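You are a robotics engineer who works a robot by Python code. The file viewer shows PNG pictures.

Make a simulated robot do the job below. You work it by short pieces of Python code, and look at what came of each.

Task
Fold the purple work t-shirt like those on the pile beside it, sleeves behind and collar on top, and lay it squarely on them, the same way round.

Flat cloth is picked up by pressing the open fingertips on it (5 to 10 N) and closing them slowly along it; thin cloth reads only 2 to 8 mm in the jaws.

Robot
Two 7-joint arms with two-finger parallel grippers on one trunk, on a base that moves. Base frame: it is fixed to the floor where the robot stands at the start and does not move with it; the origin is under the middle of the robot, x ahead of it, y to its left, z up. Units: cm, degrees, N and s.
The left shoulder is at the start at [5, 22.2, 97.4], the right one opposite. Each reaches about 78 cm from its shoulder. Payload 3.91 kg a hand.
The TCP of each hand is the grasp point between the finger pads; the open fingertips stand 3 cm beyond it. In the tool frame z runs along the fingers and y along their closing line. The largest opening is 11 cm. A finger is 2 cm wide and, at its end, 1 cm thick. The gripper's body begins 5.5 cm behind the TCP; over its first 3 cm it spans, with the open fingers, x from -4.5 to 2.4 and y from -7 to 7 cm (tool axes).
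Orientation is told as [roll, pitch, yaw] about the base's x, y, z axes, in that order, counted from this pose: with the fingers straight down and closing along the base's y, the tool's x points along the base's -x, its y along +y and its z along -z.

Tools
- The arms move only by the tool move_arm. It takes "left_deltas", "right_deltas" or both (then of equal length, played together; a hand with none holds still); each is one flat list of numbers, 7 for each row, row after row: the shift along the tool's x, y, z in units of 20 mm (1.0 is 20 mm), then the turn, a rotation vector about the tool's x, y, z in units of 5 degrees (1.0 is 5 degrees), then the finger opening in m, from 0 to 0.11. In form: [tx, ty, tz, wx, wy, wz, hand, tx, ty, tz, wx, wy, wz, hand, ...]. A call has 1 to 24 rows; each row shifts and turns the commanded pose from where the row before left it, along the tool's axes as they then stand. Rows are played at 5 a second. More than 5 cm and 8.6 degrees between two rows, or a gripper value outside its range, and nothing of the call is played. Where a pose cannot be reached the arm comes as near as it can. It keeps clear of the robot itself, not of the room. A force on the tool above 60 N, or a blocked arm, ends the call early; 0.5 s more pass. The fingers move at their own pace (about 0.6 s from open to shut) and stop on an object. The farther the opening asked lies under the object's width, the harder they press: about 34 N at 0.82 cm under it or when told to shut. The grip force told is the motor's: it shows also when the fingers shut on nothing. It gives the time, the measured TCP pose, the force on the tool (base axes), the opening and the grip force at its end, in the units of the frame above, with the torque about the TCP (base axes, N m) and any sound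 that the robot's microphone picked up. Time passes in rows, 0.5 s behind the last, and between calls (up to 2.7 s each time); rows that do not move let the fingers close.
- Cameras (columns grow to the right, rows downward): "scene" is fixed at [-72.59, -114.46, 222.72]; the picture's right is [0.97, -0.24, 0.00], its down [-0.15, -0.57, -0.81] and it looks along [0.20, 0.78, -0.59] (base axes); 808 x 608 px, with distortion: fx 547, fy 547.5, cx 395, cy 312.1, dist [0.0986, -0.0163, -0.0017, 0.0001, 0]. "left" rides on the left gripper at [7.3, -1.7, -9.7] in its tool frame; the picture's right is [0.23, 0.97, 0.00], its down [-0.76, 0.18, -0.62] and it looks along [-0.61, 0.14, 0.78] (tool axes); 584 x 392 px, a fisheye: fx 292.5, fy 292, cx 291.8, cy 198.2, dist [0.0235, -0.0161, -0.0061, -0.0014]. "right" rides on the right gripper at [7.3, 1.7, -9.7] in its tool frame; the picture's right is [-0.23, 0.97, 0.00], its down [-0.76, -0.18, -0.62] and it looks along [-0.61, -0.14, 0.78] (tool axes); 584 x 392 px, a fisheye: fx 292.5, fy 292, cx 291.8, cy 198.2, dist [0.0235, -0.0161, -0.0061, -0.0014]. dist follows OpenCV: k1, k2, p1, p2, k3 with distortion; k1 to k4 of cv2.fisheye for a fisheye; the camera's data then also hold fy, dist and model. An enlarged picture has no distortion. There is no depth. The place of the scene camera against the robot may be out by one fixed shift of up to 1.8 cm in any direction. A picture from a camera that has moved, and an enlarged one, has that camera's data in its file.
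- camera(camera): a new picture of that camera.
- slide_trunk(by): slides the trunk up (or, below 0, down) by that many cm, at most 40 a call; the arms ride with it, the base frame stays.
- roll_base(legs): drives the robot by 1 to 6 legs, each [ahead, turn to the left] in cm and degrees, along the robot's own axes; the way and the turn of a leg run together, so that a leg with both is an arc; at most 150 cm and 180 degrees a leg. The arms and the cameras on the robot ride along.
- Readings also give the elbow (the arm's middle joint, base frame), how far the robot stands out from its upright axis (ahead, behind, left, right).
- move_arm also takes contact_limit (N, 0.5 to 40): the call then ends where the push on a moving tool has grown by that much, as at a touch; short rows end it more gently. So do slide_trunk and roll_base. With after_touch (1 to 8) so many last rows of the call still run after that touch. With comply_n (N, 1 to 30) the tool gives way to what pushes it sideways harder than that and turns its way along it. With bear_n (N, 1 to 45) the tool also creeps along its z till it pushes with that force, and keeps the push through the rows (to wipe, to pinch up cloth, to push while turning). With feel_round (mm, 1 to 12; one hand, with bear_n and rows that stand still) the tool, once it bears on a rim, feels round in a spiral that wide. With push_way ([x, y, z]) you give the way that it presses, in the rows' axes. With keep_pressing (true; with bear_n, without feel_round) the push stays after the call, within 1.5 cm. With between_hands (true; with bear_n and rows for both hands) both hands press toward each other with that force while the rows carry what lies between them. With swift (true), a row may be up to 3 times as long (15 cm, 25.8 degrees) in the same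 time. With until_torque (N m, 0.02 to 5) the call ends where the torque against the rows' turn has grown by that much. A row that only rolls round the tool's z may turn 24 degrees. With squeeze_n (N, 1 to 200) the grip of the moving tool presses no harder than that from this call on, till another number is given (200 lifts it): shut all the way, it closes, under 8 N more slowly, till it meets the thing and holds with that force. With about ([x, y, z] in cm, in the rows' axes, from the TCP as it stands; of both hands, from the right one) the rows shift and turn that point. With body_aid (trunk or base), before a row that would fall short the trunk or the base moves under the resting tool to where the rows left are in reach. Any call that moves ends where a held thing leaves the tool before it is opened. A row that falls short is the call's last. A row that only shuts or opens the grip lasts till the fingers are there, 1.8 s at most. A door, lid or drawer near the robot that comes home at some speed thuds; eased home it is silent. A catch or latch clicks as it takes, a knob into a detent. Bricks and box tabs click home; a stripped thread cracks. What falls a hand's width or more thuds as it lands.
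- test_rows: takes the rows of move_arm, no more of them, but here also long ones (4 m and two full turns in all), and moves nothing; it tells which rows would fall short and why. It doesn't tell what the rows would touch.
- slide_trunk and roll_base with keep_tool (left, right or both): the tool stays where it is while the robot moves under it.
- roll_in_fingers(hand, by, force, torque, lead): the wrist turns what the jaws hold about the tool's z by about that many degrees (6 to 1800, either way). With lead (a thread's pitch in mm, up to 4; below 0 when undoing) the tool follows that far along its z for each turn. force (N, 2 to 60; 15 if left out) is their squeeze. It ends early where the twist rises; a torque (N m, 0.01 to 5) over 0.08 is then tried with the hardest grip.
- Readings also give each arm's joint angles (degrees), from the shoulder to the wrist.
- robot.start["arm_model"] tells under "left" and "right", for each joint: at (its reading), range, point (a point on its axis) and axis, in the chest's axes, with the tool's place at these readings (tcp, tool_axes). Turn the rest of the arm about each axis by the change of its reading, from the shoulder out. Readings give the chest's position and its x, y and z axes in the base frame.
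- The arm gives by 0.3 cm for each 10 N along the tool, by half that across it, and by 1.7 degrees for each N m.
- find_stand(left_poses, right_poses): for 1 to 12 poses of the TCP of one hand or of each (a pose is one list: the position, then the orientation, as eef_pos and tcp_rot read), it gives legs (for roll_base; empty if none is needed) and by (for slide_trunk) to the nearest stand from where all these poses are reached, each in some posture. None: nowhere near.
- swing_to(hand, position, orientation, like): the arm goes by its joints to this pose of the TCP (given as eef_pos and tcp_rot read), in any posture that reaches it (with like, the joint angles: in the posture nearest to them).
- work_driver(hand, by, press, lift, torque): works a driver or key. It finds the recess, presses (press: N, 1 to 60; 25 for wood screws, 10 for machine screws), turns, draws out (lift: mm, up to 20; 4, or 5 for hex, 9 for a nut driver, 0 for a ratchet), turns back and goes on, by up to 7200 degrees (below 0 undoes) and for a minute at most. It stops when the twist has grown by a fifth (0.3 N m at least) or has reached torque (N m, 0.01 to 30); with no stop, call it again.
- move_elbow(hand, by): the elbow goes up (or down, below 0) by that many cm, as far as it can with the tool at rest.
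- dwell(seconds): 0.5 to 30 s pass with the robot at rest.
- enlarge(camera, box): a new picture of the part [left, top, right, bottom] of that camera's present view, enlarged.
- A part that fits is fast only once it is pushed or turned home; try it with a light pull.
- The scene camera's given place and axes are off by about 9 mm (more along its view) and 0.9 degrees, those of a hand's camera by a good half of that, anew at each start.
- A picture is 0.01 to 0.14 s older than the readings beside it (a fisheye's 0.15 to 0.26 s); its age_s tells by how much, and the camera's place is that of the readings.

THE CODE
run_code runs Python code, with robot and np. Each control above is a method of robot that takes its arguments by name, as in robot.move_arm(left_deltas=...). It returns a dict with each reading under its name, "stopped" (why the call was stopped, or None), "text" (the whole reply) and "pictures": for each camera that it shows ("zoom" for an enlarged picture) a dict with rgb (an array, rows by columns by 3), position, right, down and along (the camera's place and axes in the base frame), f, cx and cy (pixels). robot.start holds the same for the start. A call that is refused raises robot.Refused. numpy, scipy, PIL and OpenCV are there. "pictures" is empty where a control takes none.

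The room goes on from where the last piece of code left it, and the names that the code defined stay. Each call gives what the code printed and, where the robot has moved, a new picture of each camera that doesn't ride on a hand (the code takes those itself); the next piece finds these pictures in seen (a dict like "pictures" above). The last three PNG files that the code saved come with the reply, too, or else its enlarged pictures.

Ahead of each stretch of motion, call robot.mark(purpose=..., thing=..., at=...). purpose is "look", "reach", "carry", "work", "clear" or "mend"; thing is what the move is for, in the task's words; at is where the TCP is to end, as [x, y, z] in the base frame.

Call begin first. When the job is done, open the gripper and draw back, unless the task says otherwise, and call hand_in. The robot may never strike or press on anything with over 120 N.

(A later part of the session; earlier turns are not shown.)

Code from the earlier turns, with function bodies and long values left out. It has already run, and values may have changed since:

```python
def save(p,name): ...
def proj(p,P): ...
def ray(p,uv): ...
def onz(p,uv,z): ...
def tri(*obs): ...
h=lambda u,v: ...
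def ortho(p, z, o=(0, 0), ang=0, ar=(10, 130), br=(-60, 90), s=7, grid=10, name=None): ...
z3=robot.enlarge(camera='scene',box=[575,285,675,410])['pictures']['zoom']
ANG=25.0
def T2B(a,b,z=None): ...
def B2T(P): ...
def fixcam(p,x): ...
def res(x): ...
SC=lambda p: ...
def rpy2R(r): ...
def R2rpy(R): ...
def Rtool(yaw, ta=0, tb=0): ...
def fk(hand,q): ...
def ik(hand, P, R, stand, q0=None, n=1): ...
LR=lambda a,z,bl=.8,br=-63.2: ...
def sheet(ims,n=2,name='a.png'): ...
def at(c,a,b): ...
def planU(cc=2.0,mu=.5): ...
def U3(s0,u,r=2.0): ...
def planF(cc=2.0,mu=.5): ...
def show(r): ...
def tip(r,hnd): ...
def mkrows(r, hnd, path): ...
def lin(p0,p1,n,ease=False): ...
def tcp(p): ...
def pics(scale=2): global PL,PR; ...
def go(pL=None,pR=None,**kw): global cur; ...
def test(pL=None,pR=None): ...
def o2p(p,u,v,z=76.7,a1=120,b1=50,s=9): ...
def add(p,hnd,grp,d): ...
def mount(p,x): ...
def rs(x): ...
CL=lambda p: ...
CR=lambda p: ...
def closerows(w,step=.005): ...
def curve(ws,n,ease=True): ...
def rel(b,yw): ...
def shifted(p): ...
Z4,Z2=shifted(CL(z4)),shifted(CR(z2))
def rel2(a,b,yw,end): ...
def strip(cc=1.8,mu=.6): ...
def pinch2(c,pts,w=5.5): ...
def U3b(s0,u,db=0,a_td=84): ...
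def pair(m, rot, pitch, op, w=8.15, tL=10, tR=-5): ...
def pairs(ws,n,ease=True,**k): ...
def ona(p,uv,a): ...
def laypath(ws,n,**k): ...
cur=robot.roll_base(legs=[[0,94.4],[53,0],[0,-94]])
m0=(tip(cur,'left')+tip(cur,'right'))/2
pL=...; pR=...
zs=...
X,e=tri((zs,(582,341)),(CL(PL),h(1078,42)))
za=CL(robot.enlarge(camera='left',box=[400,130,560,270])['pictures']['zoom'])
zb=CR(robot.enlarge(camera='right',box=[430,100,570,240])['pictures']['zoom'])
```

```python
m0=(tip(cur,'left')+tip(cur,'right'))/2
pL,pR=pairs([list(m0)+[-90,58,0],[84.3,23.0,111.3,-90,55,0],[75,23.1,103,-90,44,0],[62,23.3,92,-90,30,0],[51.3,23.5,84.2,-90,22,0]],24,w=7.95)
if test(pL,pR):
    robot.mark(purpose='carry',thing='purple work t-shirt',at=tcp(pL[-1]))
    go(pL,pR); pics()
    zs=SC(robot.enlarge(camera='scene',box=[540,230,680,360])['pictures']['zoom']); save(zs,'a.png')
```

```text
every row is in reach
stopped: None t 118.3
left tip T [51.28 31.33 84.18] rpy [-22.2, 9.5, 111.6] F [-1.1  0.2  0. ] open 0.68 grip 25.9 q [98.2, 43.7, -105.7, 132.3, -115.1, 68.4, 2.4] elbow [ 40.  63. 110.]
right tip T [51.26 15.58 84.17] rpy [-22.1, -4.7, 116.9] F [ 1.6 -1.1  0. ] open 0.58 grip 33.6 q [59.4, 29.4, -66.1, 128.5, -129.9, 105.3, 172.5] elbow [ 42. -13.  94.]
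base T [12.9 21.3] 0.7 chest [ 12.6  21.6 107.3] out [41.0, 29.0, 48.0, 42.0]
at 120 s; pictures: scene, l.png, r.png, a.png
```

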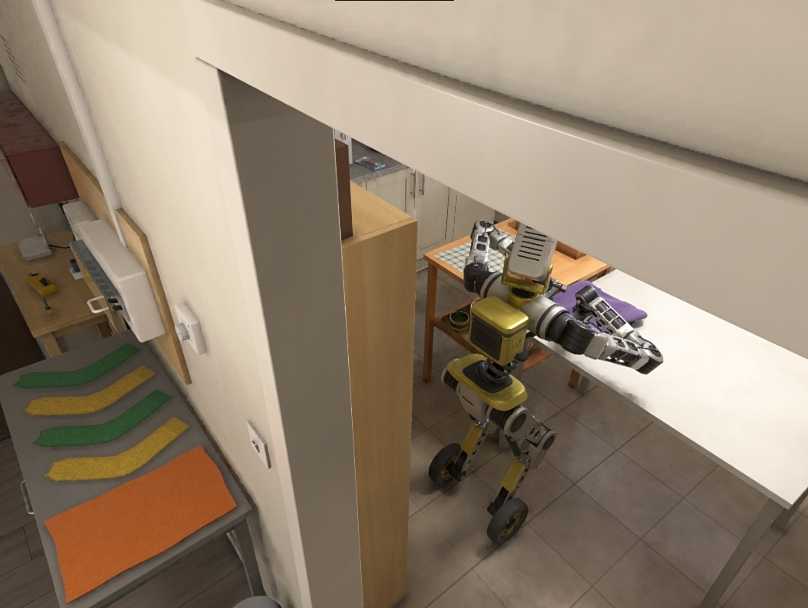

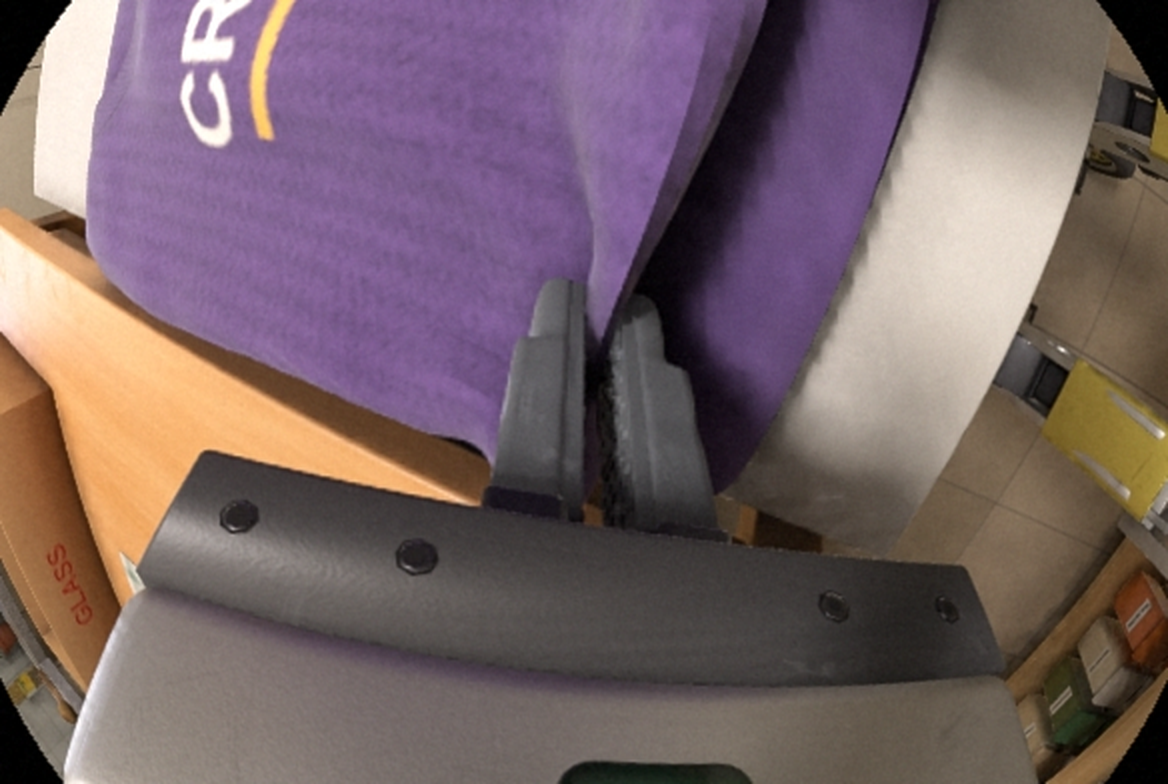

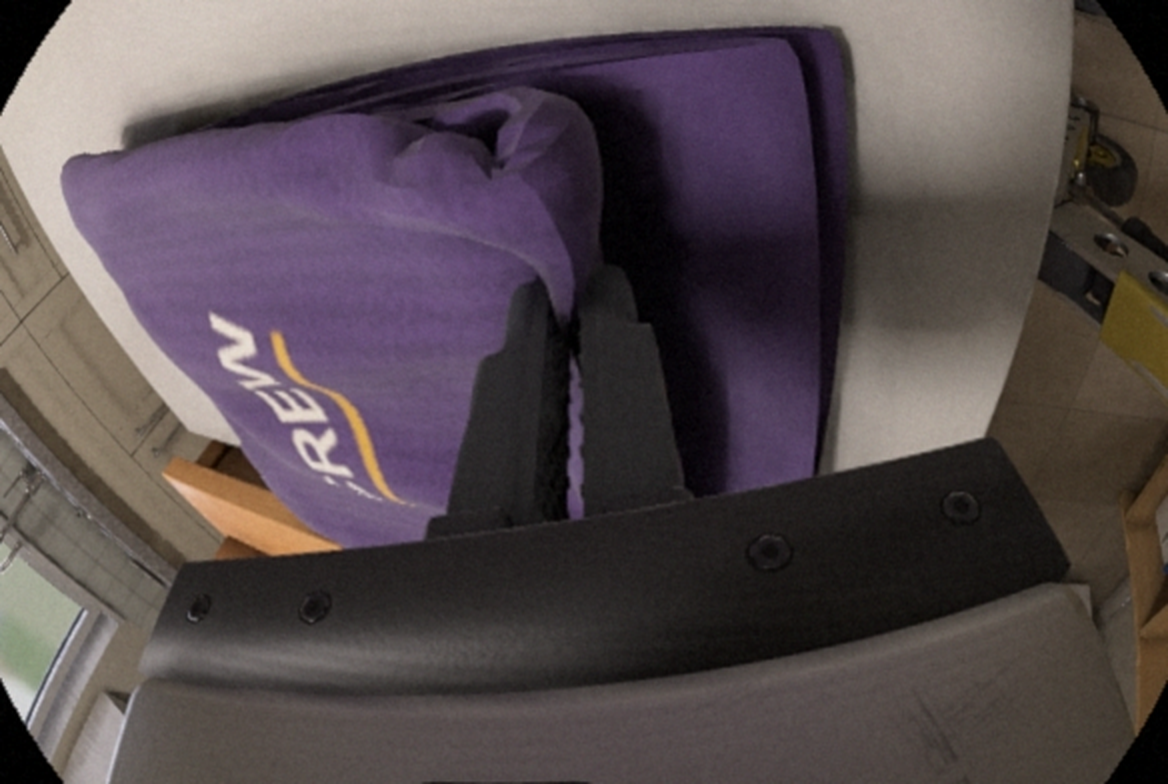

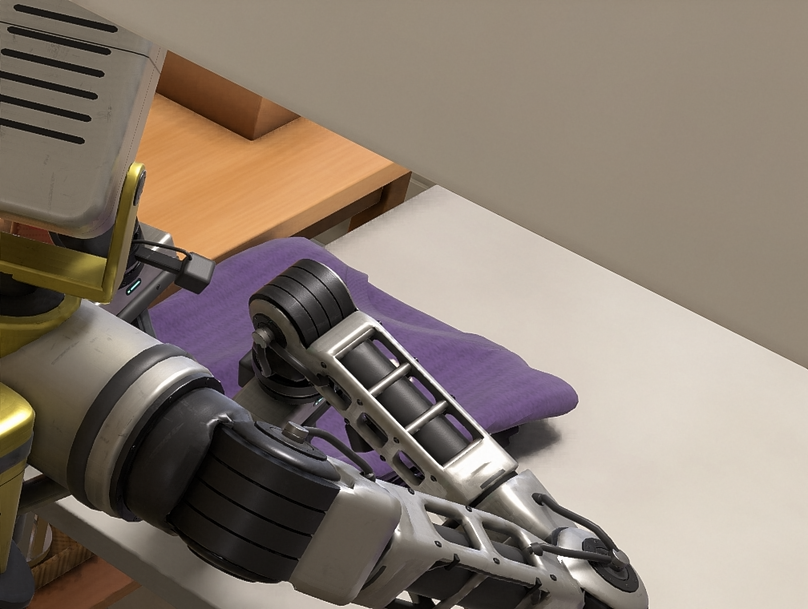

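```python
za=CL(robot.enlarge(camera='left',box=[20,0,300,240])['pictures']['zoom']); zb=CR(robot.enlarge(camera='right',box=[20,30,300,280])['pictures']['zoom'])
sheet([ortho(za,83.3,ang=ANG,ar=(40,95),br=(0,45),s=12,grid=5),ortho(zb,83.3,ang=ANG,ar=(40,95),br=(0,45),s=12,grid=5)],2,'a.png')
save(za,'b.png'); save(zb,'c.png')
X,e=tri((zs,(578,400)),(CR(PR),h(63,170))); print('far right corner',B2T(X).round(1),e)
X,e=tri((zs,(300,238)),(CL(PL),h(90,252))); print('far left corner',B2T(X).round(1),e)
```

```text
far right corner [80.1  6.6 82.2] [0.08311506835247215, 0.08311506835251327]
far left corner [80.1 36.7 83.4] [0.008890266104909476, 0.008890266104932761]
at 123 s; pictures: a.png, b.png, c.png
```

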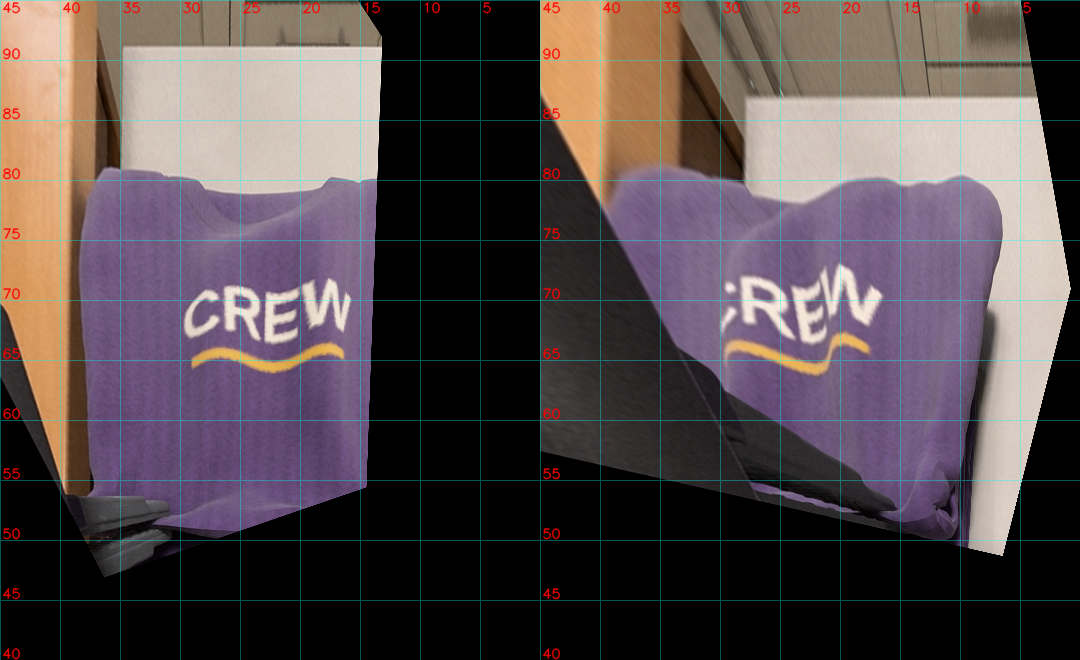

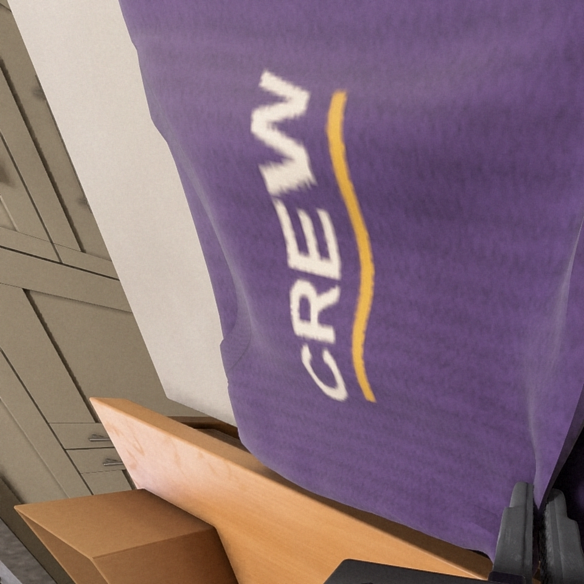

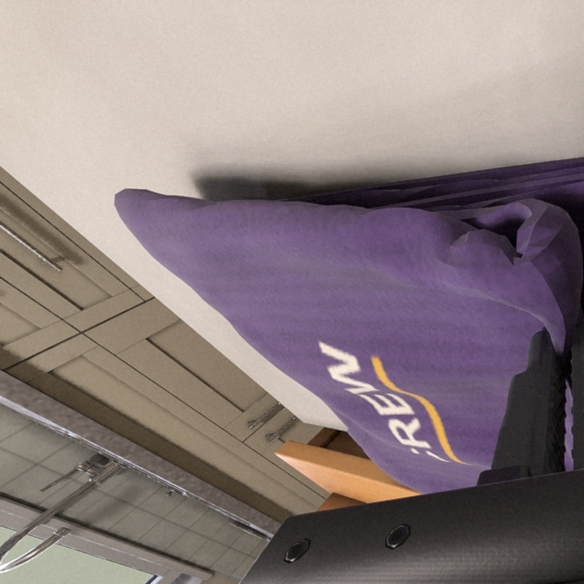

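```python
m0=(tip(cur,'left')+tip(cur,'right'))/2
def twist(p,f): 
    p=[list(x) for x in p]
    for i,x in enumerate(p): x[3]+=f*(i+1)/len(p)
    return p
for pe,tw in ((22,0),(14,0),(14,6),(8,6)):
    pL,pR=pairs([list(m0)+[-90,22,0],[48.8,23.7,83.3,-90,pe,0]],4,False,w=7.95); pR=twist(pR,tw)
    print(pe,tw); test(pL,pR)
```

```text
22 0
every row is in reach
14 0
every row is in reach
14 6
every row is in reach
8 6
every row is in reach
at 126 s; pictures: scene
```

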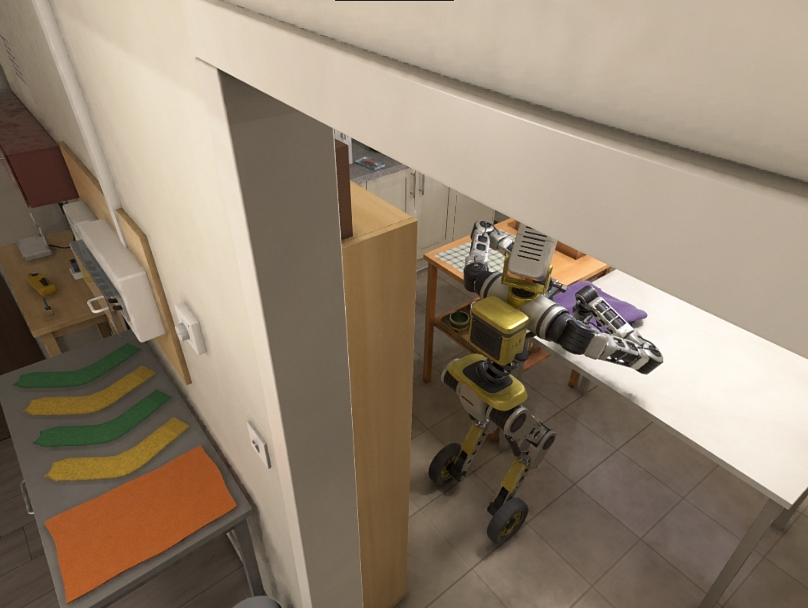

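```python
pL,pR=pairs([list(m0)+[-90,22,0],[48.9,23.7,83.2,-90,17,0]],5,False,w=7.95); pR=twist(pR,6)
if test(pL,pR):
    robot.mark(purpose='carry',thing='purple work t-shirt',at=tcp(pL[-1]))
    go(pL,pR); pics()
    zs=SC(robot.enlarge(camera='scene',box=[540,230,680,360])['pictures']['zoom']); save(zs,'a.png')
```

```text
every row is in reach
stopped: None t 129.7
left tip T [49.09 31.7  83.44] rpy [-17.7, 9.5, 111.8] F [ 3.  -1.3  4.6] open 0.7 grip 26.9 q [97.6, 44.7, -105.6, 133.7, -111.2, 68.8, 1.2] elbow [ 40.  64. 110.]
right tip T [49.04 15.73 83.4 ] rpy [-17.7, -2.7, 121.8] F [ 3.  -1.9  5.6] open 0.6 grip 33.9 q [59.1, 28.7, -66.6, 129.1, -125.7, 106.9, 169.5] elbow [ 42. -13.  94.]
base T [12.9 21.3] 0.7 chest [ 12.6  21.6 107.3] out [40.0, 29.0, 48.0, 42.0]
at 130 s; pictures: scene, l.png, r.png, a.png
```

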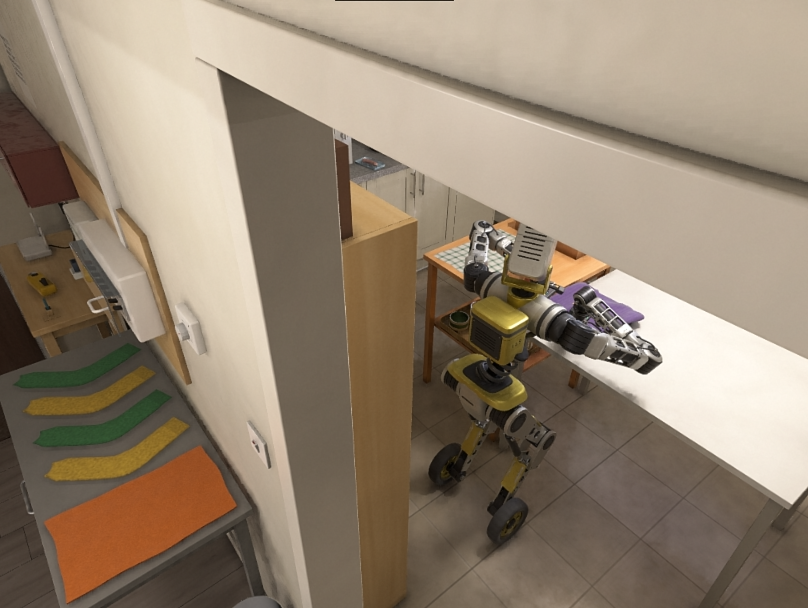

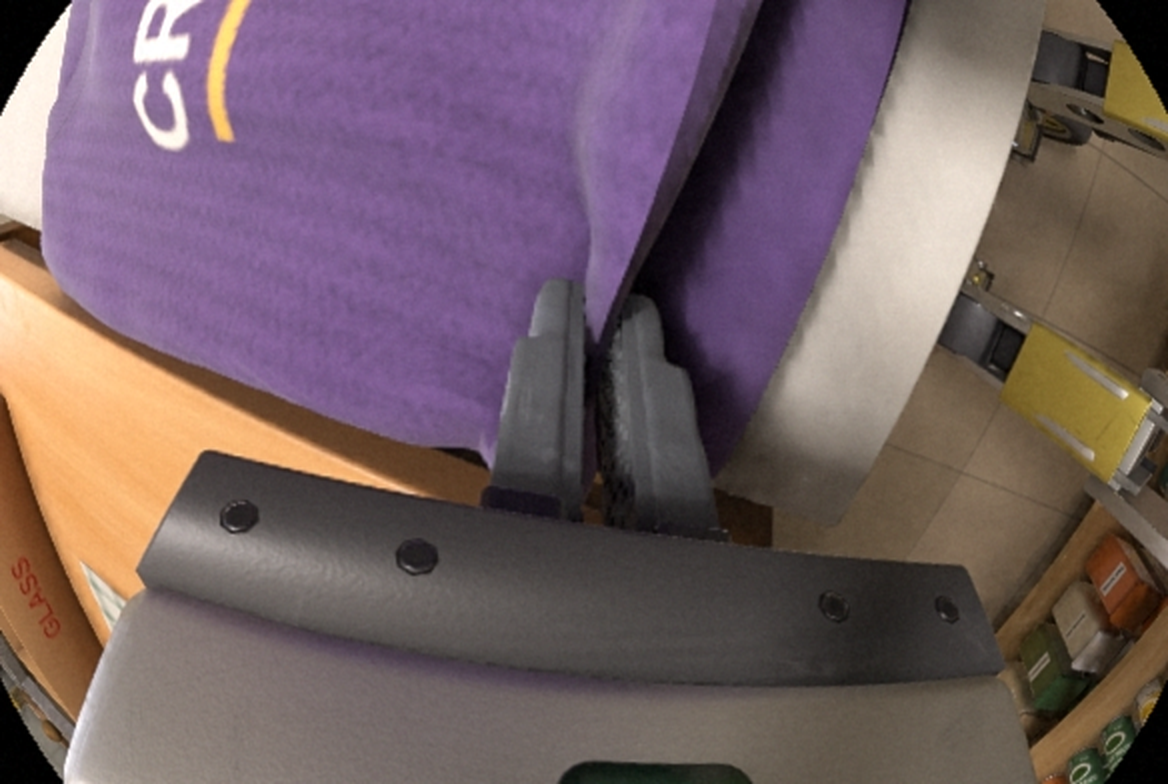

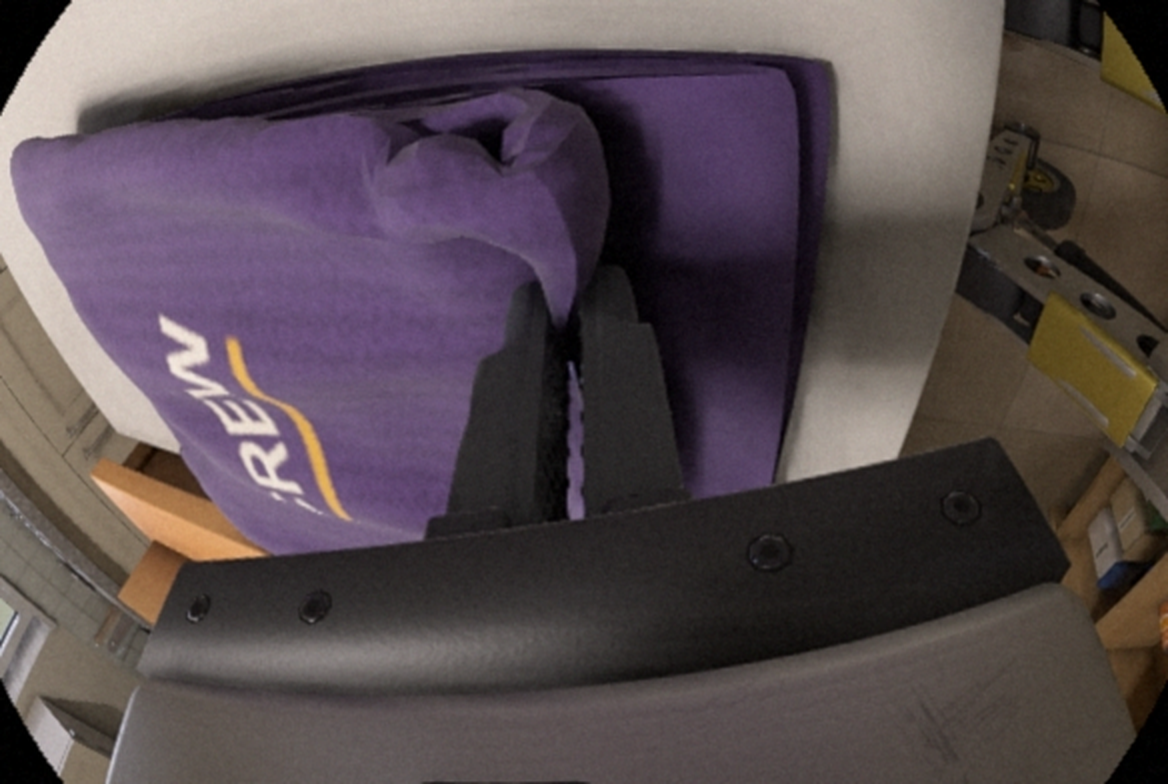

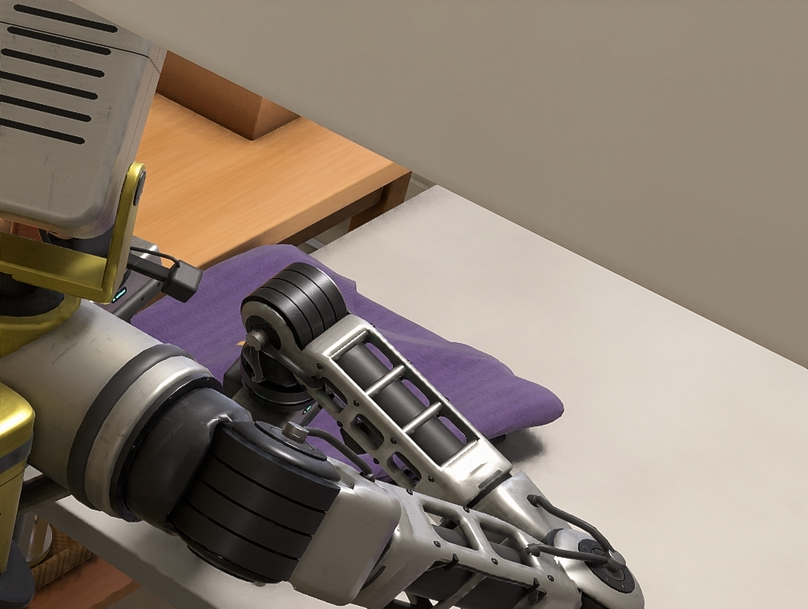

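```python
for z in (78,79.5,81.3,82.5): print(z,'top corner',B2T(onz(CR(PR),h(790,76),z)).round(1),'bottom corner',B2T(onz(CR(PR),h(831,63),z)).round(1),'edge mid',B2T(onz(CR(PR),h(776,480),z)).round(1),'L',B2T(onz(CL(PL),h(860,180),z)).round(1),'table',B2T(onz(CR(PR),h(900,452),z)).round(1))
print(B2T(PR['position']),B2T(PL['position']))
sheet([ortho(CL(PL),81.8,ang=ANG,ar=(35,75),br=(0,45),s=12,grid=5),ortho(CR(PR),81.8,ang=ANG,ar=(35,75),br=(0,45),s=12,grid=5)],2,'a.png')
zb=CR(robot.enlarge(camera='right',box=[170,10,450,200])['pictures']['zoom']); save(zb,'b.png')
```

```text
78 top corner [43.8 11.3 78. ] bottom corner [42.7 10.8 78. ] edge mid [43.1 28.2 78. ] L [43.  26.4 78. ] table [38.1 25.5 78. ]
79.5 top corner [43.9 10.9 79.5] bottom corner [42.9 10.5 79.5] edge mid [43.2 26.3 79.5] L [43.3 26.4 79.5] table [38.7 23.9 79.5]
81.3 top corner [43.9 10.5 81.3] bottom corner [43.1 10.2 81.3] edge mid [43.3 24.  81.3] L [43.6 26.4 81.3] table [39.3 21.9 81.3]
82.5 top corner [44.  10.2 82.5] bottom corner [43.2  9.9 82.5] edge mid [43.4 22.5 82.5] L [43.9 26.5 82.5] table [39.8 20.6 82.5]
[44.54584263  7.19856269 94.59      ] [46.67144614 26.66400411 97.07      ]
at 130 s; pictures: a.png, b.png
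```

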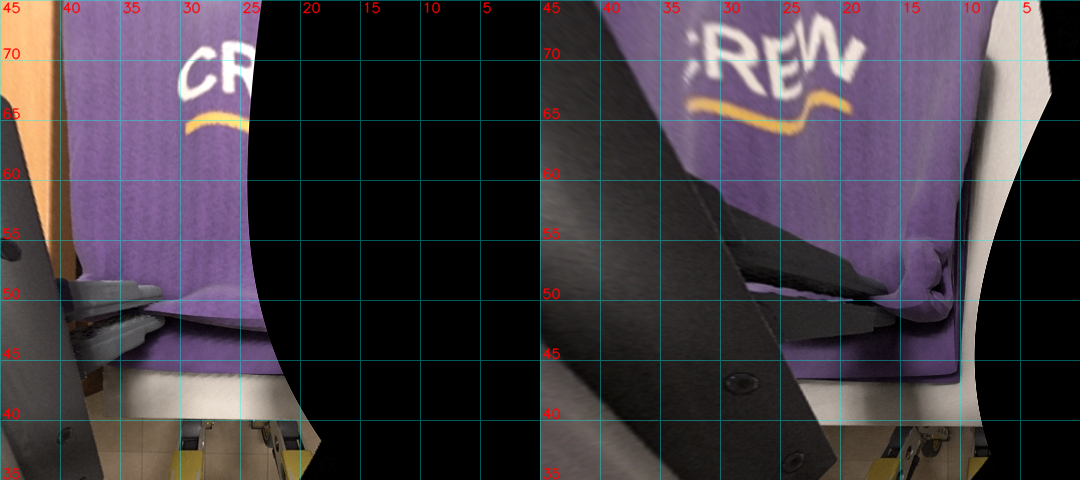

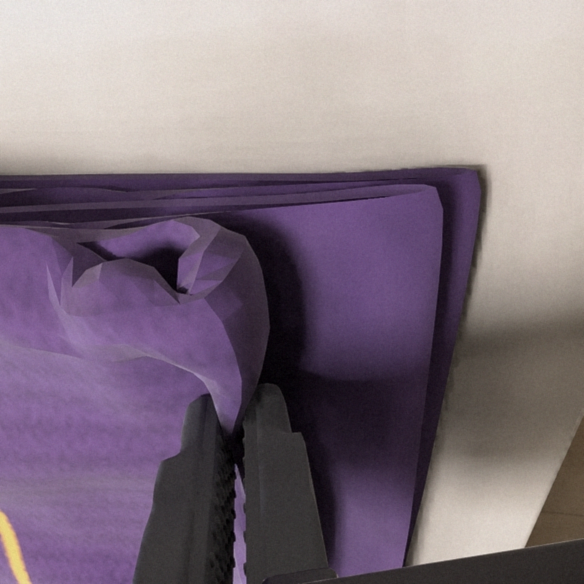

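```python
prevL=dict(CL(PL)); 
for k in ('position','right','down','along'): prevL[k]=za[k]
for z in (81.5,82.5): print('before last draw',z,[B2T(onz(prevL,h(*uv),z)).round(1) for uv in ((918,70),(868,200),(800,380))],'now',[B2T(onz(CL(PL),h(*uv),z)).round(1) for uv in ((893,50),(860,180),(780,370))])
X,e=tri((zs,(564,410)),(CR(PR),h(11,160))); print('far right corner',B2T(X).round(1),e)
X,e=tri((CL(PL),h(224,141)),(CR(PR),h(347,518))); print('bar left end',B2T(X).round(1),e)
# pile heights from the first pictures
for n,o in dict(near_top=((Z4,(87,330)),(Z2,(358,408)),(SC(z3),(232,295))),far_top=((Z4,(103,557)),(Z2,(361,559)),(SC(z3),(461,141)))).items():
    X,e=tri(*o); print(n,B2T(X).round(1),np.round(e,2))
save(robot.enlarge(camera='scene',box=[600,285,660,345])['pictures']['zoom'],'a.png')
save(robot.enlarge(camera='right',box=[0,20,200,140])['pictures']['zoom'],'b.png')
```

```text
before last draw 81.5 [array([45.4, 22.5, 81.5]), array([45.7, 26.4, 81.5]), array([45.6, 31.9, 81.5])] now [array([43.8, 22.8, 81.5]), array([43.7, 26.4, 81.5]), array([43.9, 32.2, 81.5])]
before last draw 82.5 [array([45.6, 22.8, 82.5]), array([45.8, 26.4, 82.5]), array([45.8, 31.6, 82.5])] now [array([44. , 23. , 82.5]), array([43.9, 26.5, 82.5]), array([44.1, 31.8, 82.5])]
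far right corner [77.9  6.7 82.4] [0.3332444121973377, 0.33324441219732215]
bar left end [62.9 29.3 83.3] [0.23005502198747962, 0.23005502198748076]
near_top [47.9 10.2 80.5] [0.31 0.71 0.75]
far_top [79.6 10.7 81. ] [0.06 0.28 0.32]
at 130 s; pictures: a.png, b.png
```

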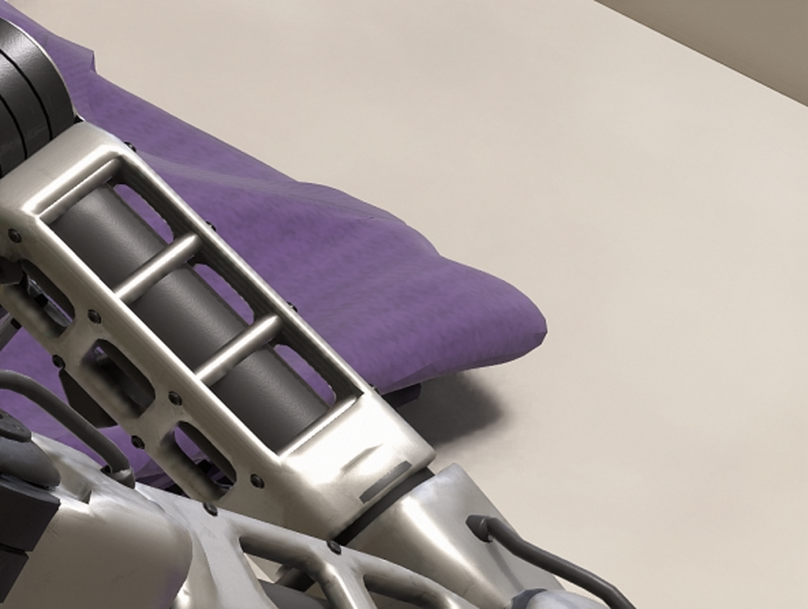

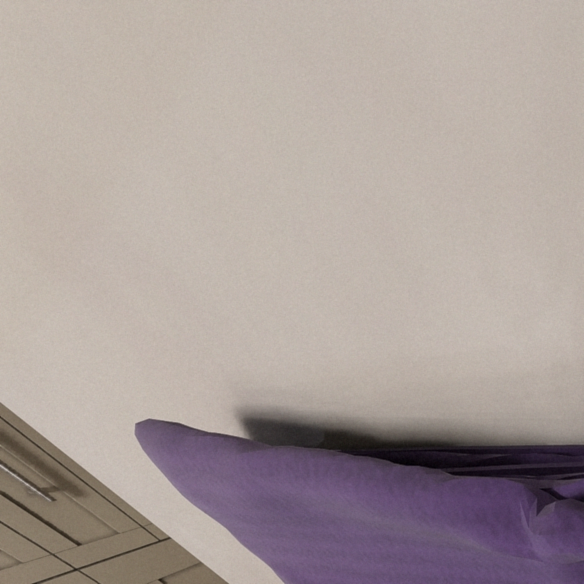

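```python
m0=(tip(cur,'left')+tip(cur,'right'))/2
pL,pR=pairs([[m0[0],m0[1],83.2,-90,17,0],[53.0,23.7,83.15,-90,17,0]],7,False,w=7.95)
for x in pR: x[3]+=6
if test(pL,pR):
    robot.mark(purpose='mend',thing='pile of t-shirts',at=tcp(pL[-1]))
    go(pL,pR); pics()
    sheet([ortho(CL(PL),81.8,ang=ANG,ar=(35,85),br=(0,45),s=12,grid=5),ortho(CR(PR),81.8,ang=ANG,ar=(35,85),br=(0,45),s=12,grid=5)],2,'a.png')
```

```text
every row is in reach
stopped: None t 132.0
left tip T [52.85 31.6  83.01] rpy [-17.0, 9.6, 111.9] F [-3.7  0.5  1.2] open 0.7 grip 26.2 q [96.5, 43.1, -104.8, 124.8, -107.9, 66.5, -6.2] elbow [ 40.  63. 109.]
right tip T [52.71 15.8  83.01] rpy [-17.0, -3.0, 122.4] F [-3.8 -2.2  2.6] open 0.58 grip 34.0 q [60.2, 28.6, -65.6, 121.1, -124.9, 102.9, 162.4] elbow [ 42. -13.  95.]
base T [12.9 21.3] 0.7 chest [ 12.6  21.6 107.3] out [44.0, 29.0, 48.0, 42.0]
at 132 s; pictures: scene, l.png, r.png, a.png
```

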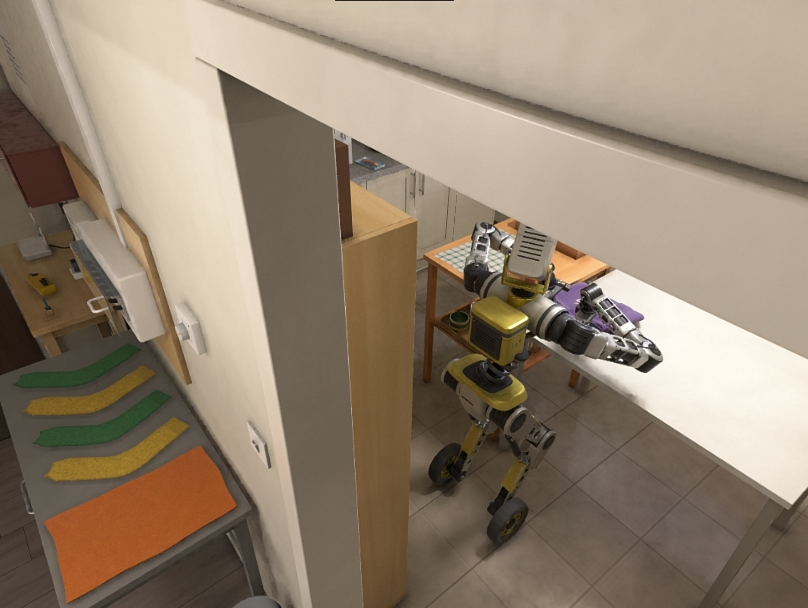

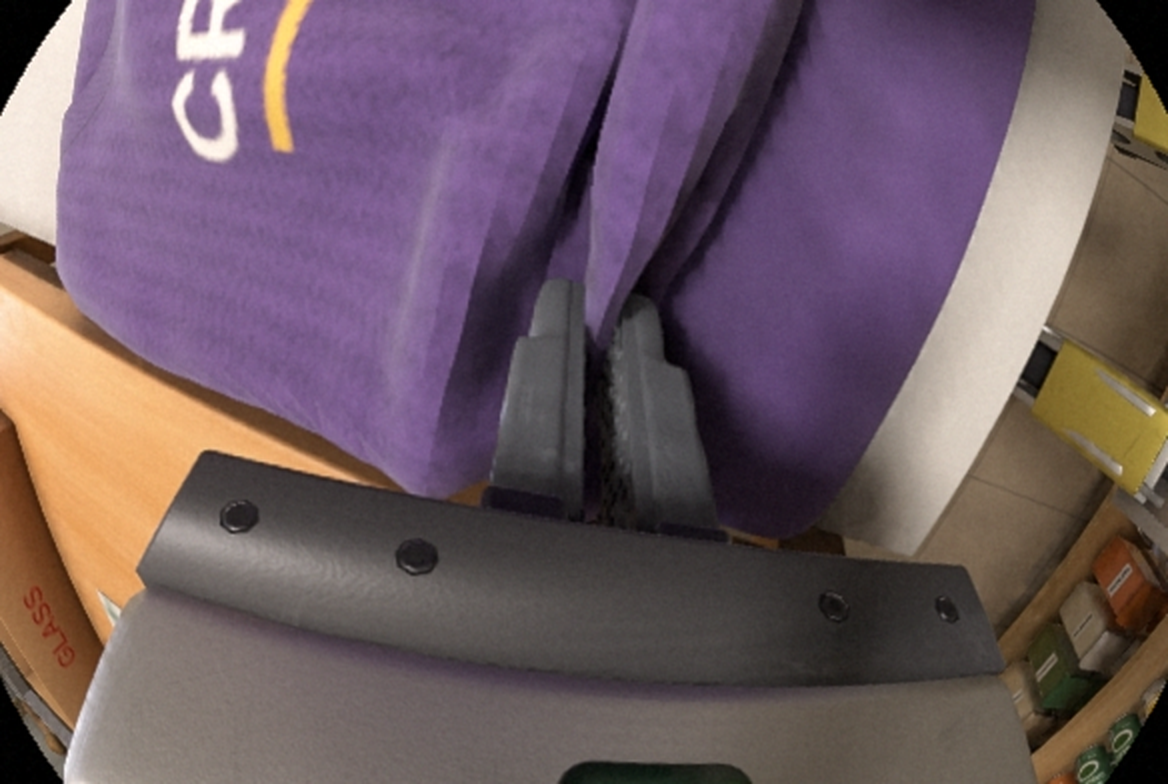

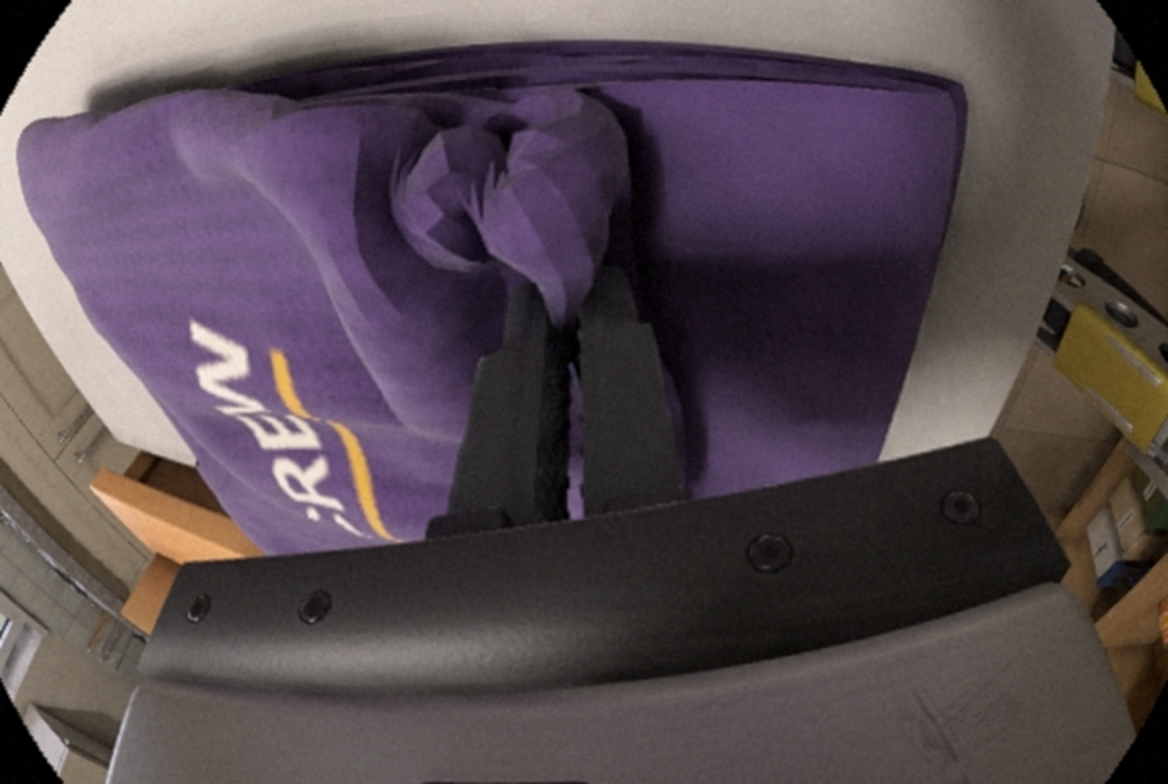

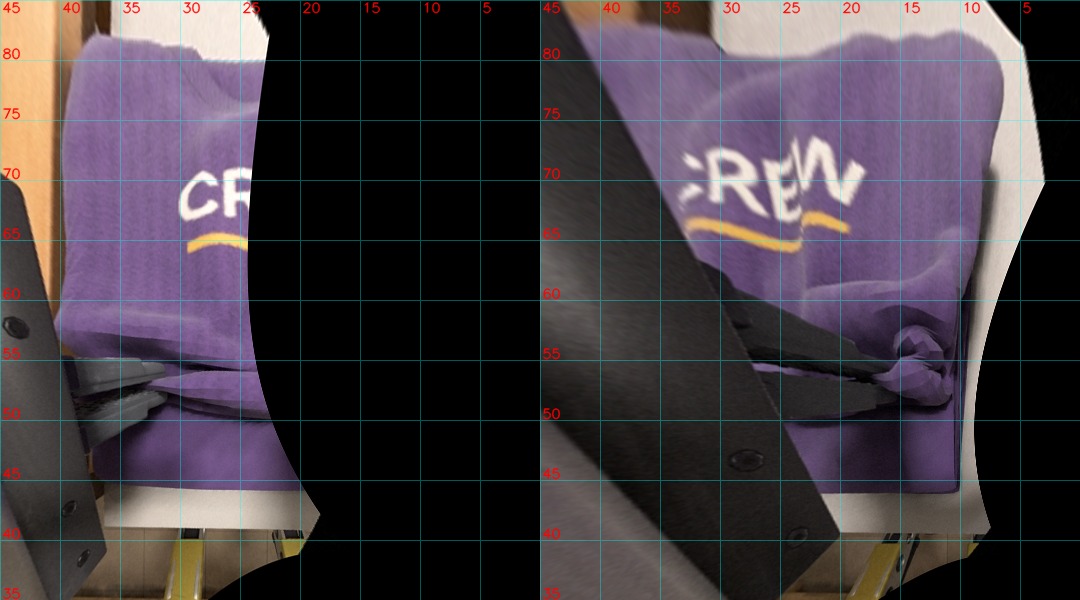

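```python
m0=(tip(cur,'left')+tip(cur,'right'))/2
pL,pR=pairs([list(m0)+[-90,17,0],[m0[0]+3.4,23.7,m0[2],-90,17,0]],7,False,w=7.95)
l0,r0=pair(m0,-90,17,0,w=7.95); pL=[l0]*5+pL; pR=[list(r0) for _ in range(5)]+pR
for x in pR: x[3]+=6
if test(pL,pR):
    robot.mark(purpose='mend',thing='pile of t-shirts',at=tcp(pL[-1]))
    go(pL,pR,bear_n=8); pics()
    sheet([ortho(CL(PL),81.8,ang=ANG,ar=(35,85),br=(0,45),s=12,grid=5),ortho(CR(PR),81.8,ang=ANG,ar=(35,85),br=(0,45),s=12,grid=5)],2,'a.png')
```

```text
every row is in reach
stopped: None t 137.5
left tip T [56.15 31.65 82.87] rpy [-17.2, 9.6, 112.3] F [-4.  -0.9  2.9] open 0.68 grip 26.2 q [95.6, 41.3, -104.0, 117.6, -105.9, 65.3, -11.3] elbow [ 41.  62. 109.]
right tip T [56.22 15.8  83.  ] rpy [-17.4, -3.4, 122.4] F [ 0.  -0.9  3.3] open 0.58 grip 33.8 q [61.5, 27.9, -64.7, 113.9, -124.9, 99.7, 156.9] elbow [ 42. -13.  95.]
base T [12.9 21.3] 0.7 chest [ 12.6  21.6 107.3] out [47.0, 29.0, 47.0, 41.0]
at 138 s; pictures: scene, l.png, r.png, a.png
```

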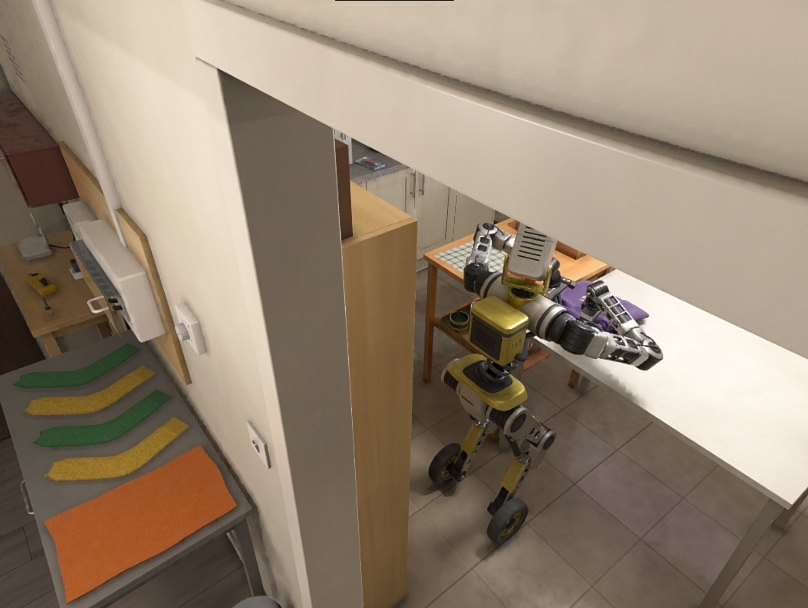

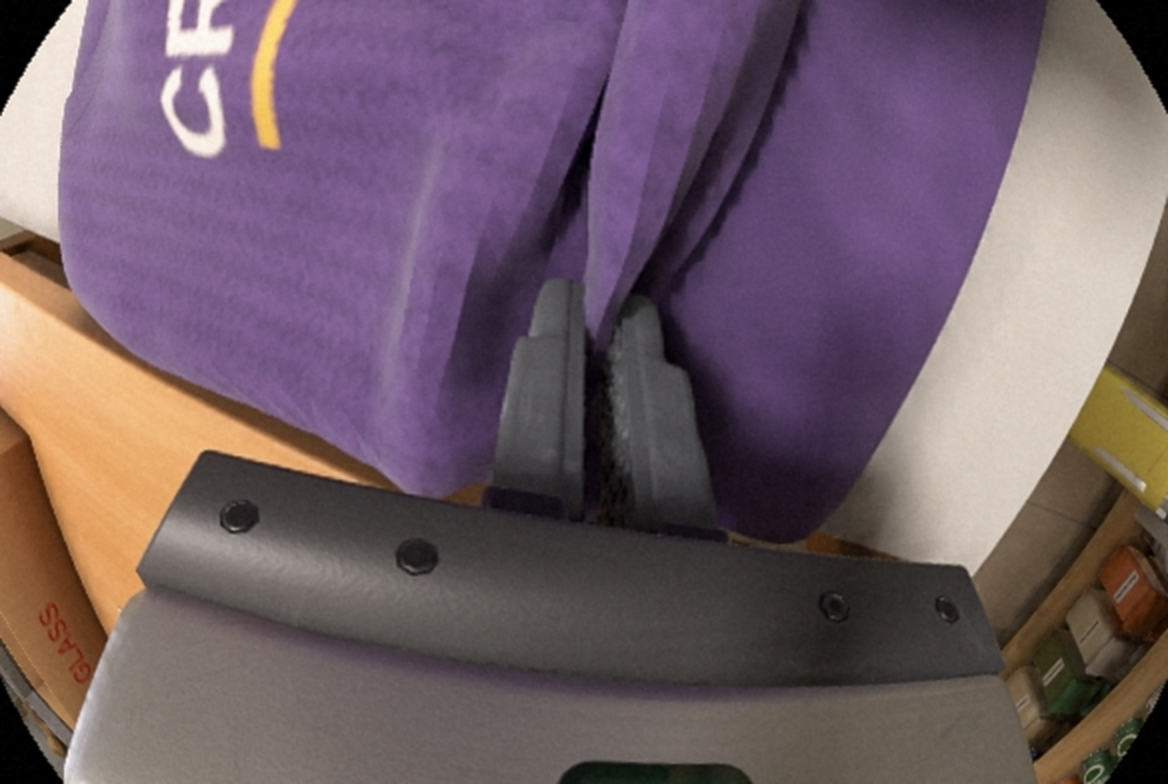

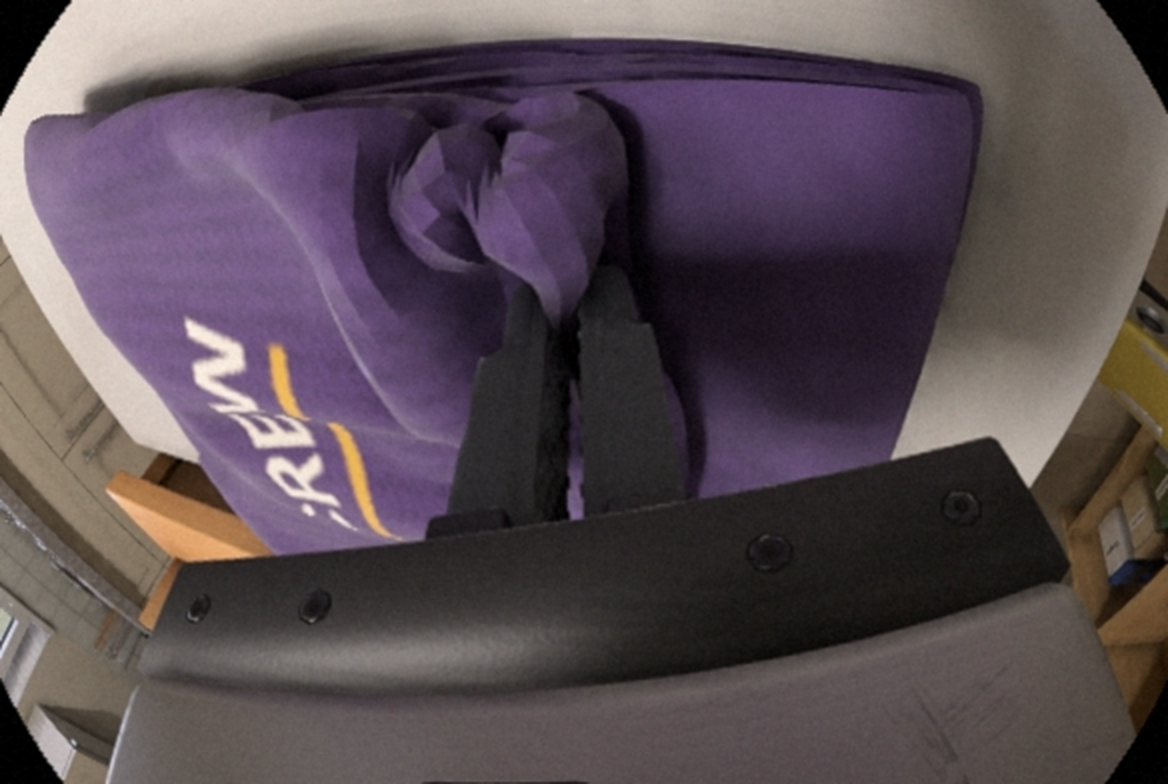

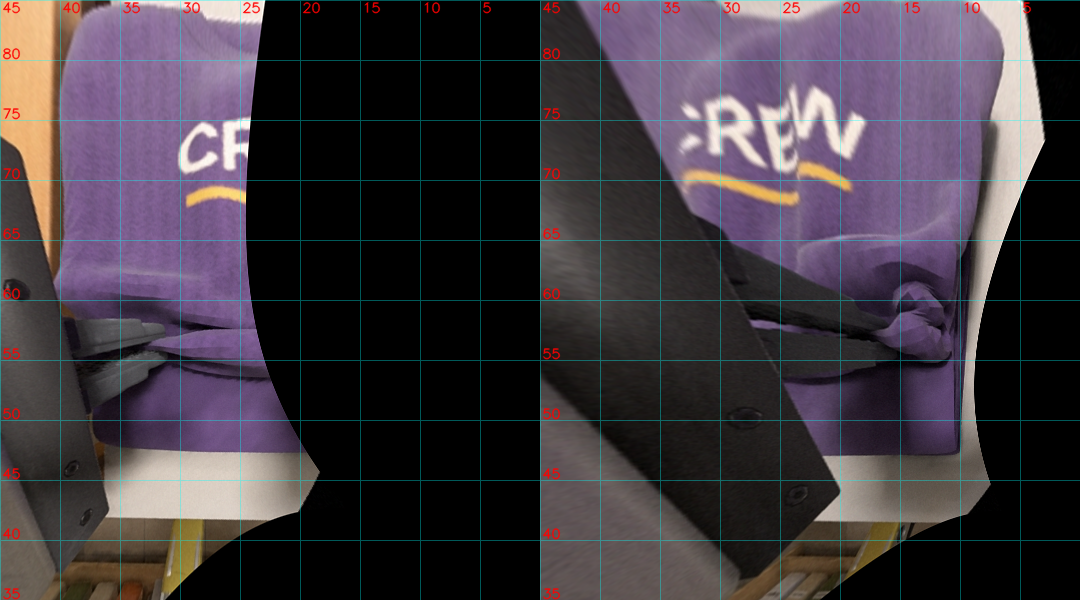

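```python
m0=(tip(cur,'left')+tip(cur,'right'))/2
pL,pR=pairs([list(m0)+[-90,17,0],[58,23.7,88.5,-90,17,0],[63.5,23.7,97,-90,14,0],[66,23.8,102.5,-90,12,0],[64,23.9,105.5,-90,10,0]],18,w=7.95)
for i,x in enumerate(pR): x[3]+=6*max(0,1-(i+1)/8)
if test(pL,pR):
    robot.mark(purpose='mend',thing='purple work t-shirt',at=tcp(pL[-1]))
    go(pL,pR); pics()
    zs=SC(robot.enlarge(camera='scene',box=[540,230,680,360])['pictures']['zoom']); save(zs,'a.png')
```

```text
every row is in reach
stopped: None t 143.2
left tip T [ 64.07  31.84 105.28] rpy [-10.2, 10.0, 113.0] F [ 0.  -0.9 -2. ] open 0.68 grip 25.9 q [113.8, 28.5, -89.5, 79.1, -72.8, 91.1, -38.7] elbow [ 42.  57. 118.]
right tip T [ 64.02  16.02 105.39] rpy [-10.4, -4.7, 116.0] F [-0.2 -1.  -0.4] open 0.58 grip 33.8 q [105.8, 18.9, -75.7, 75.4, -86.4, 102.8, 148.4] elbow [ 46.  -8. 116.]
base T [12.9 21.3] 0.7 chest [ 12.6  21.6 107.4] out [56.0, 29.0, 41.0, 37.0]
at 144 s; pictures: scene, l.png, r.png, a.png
```

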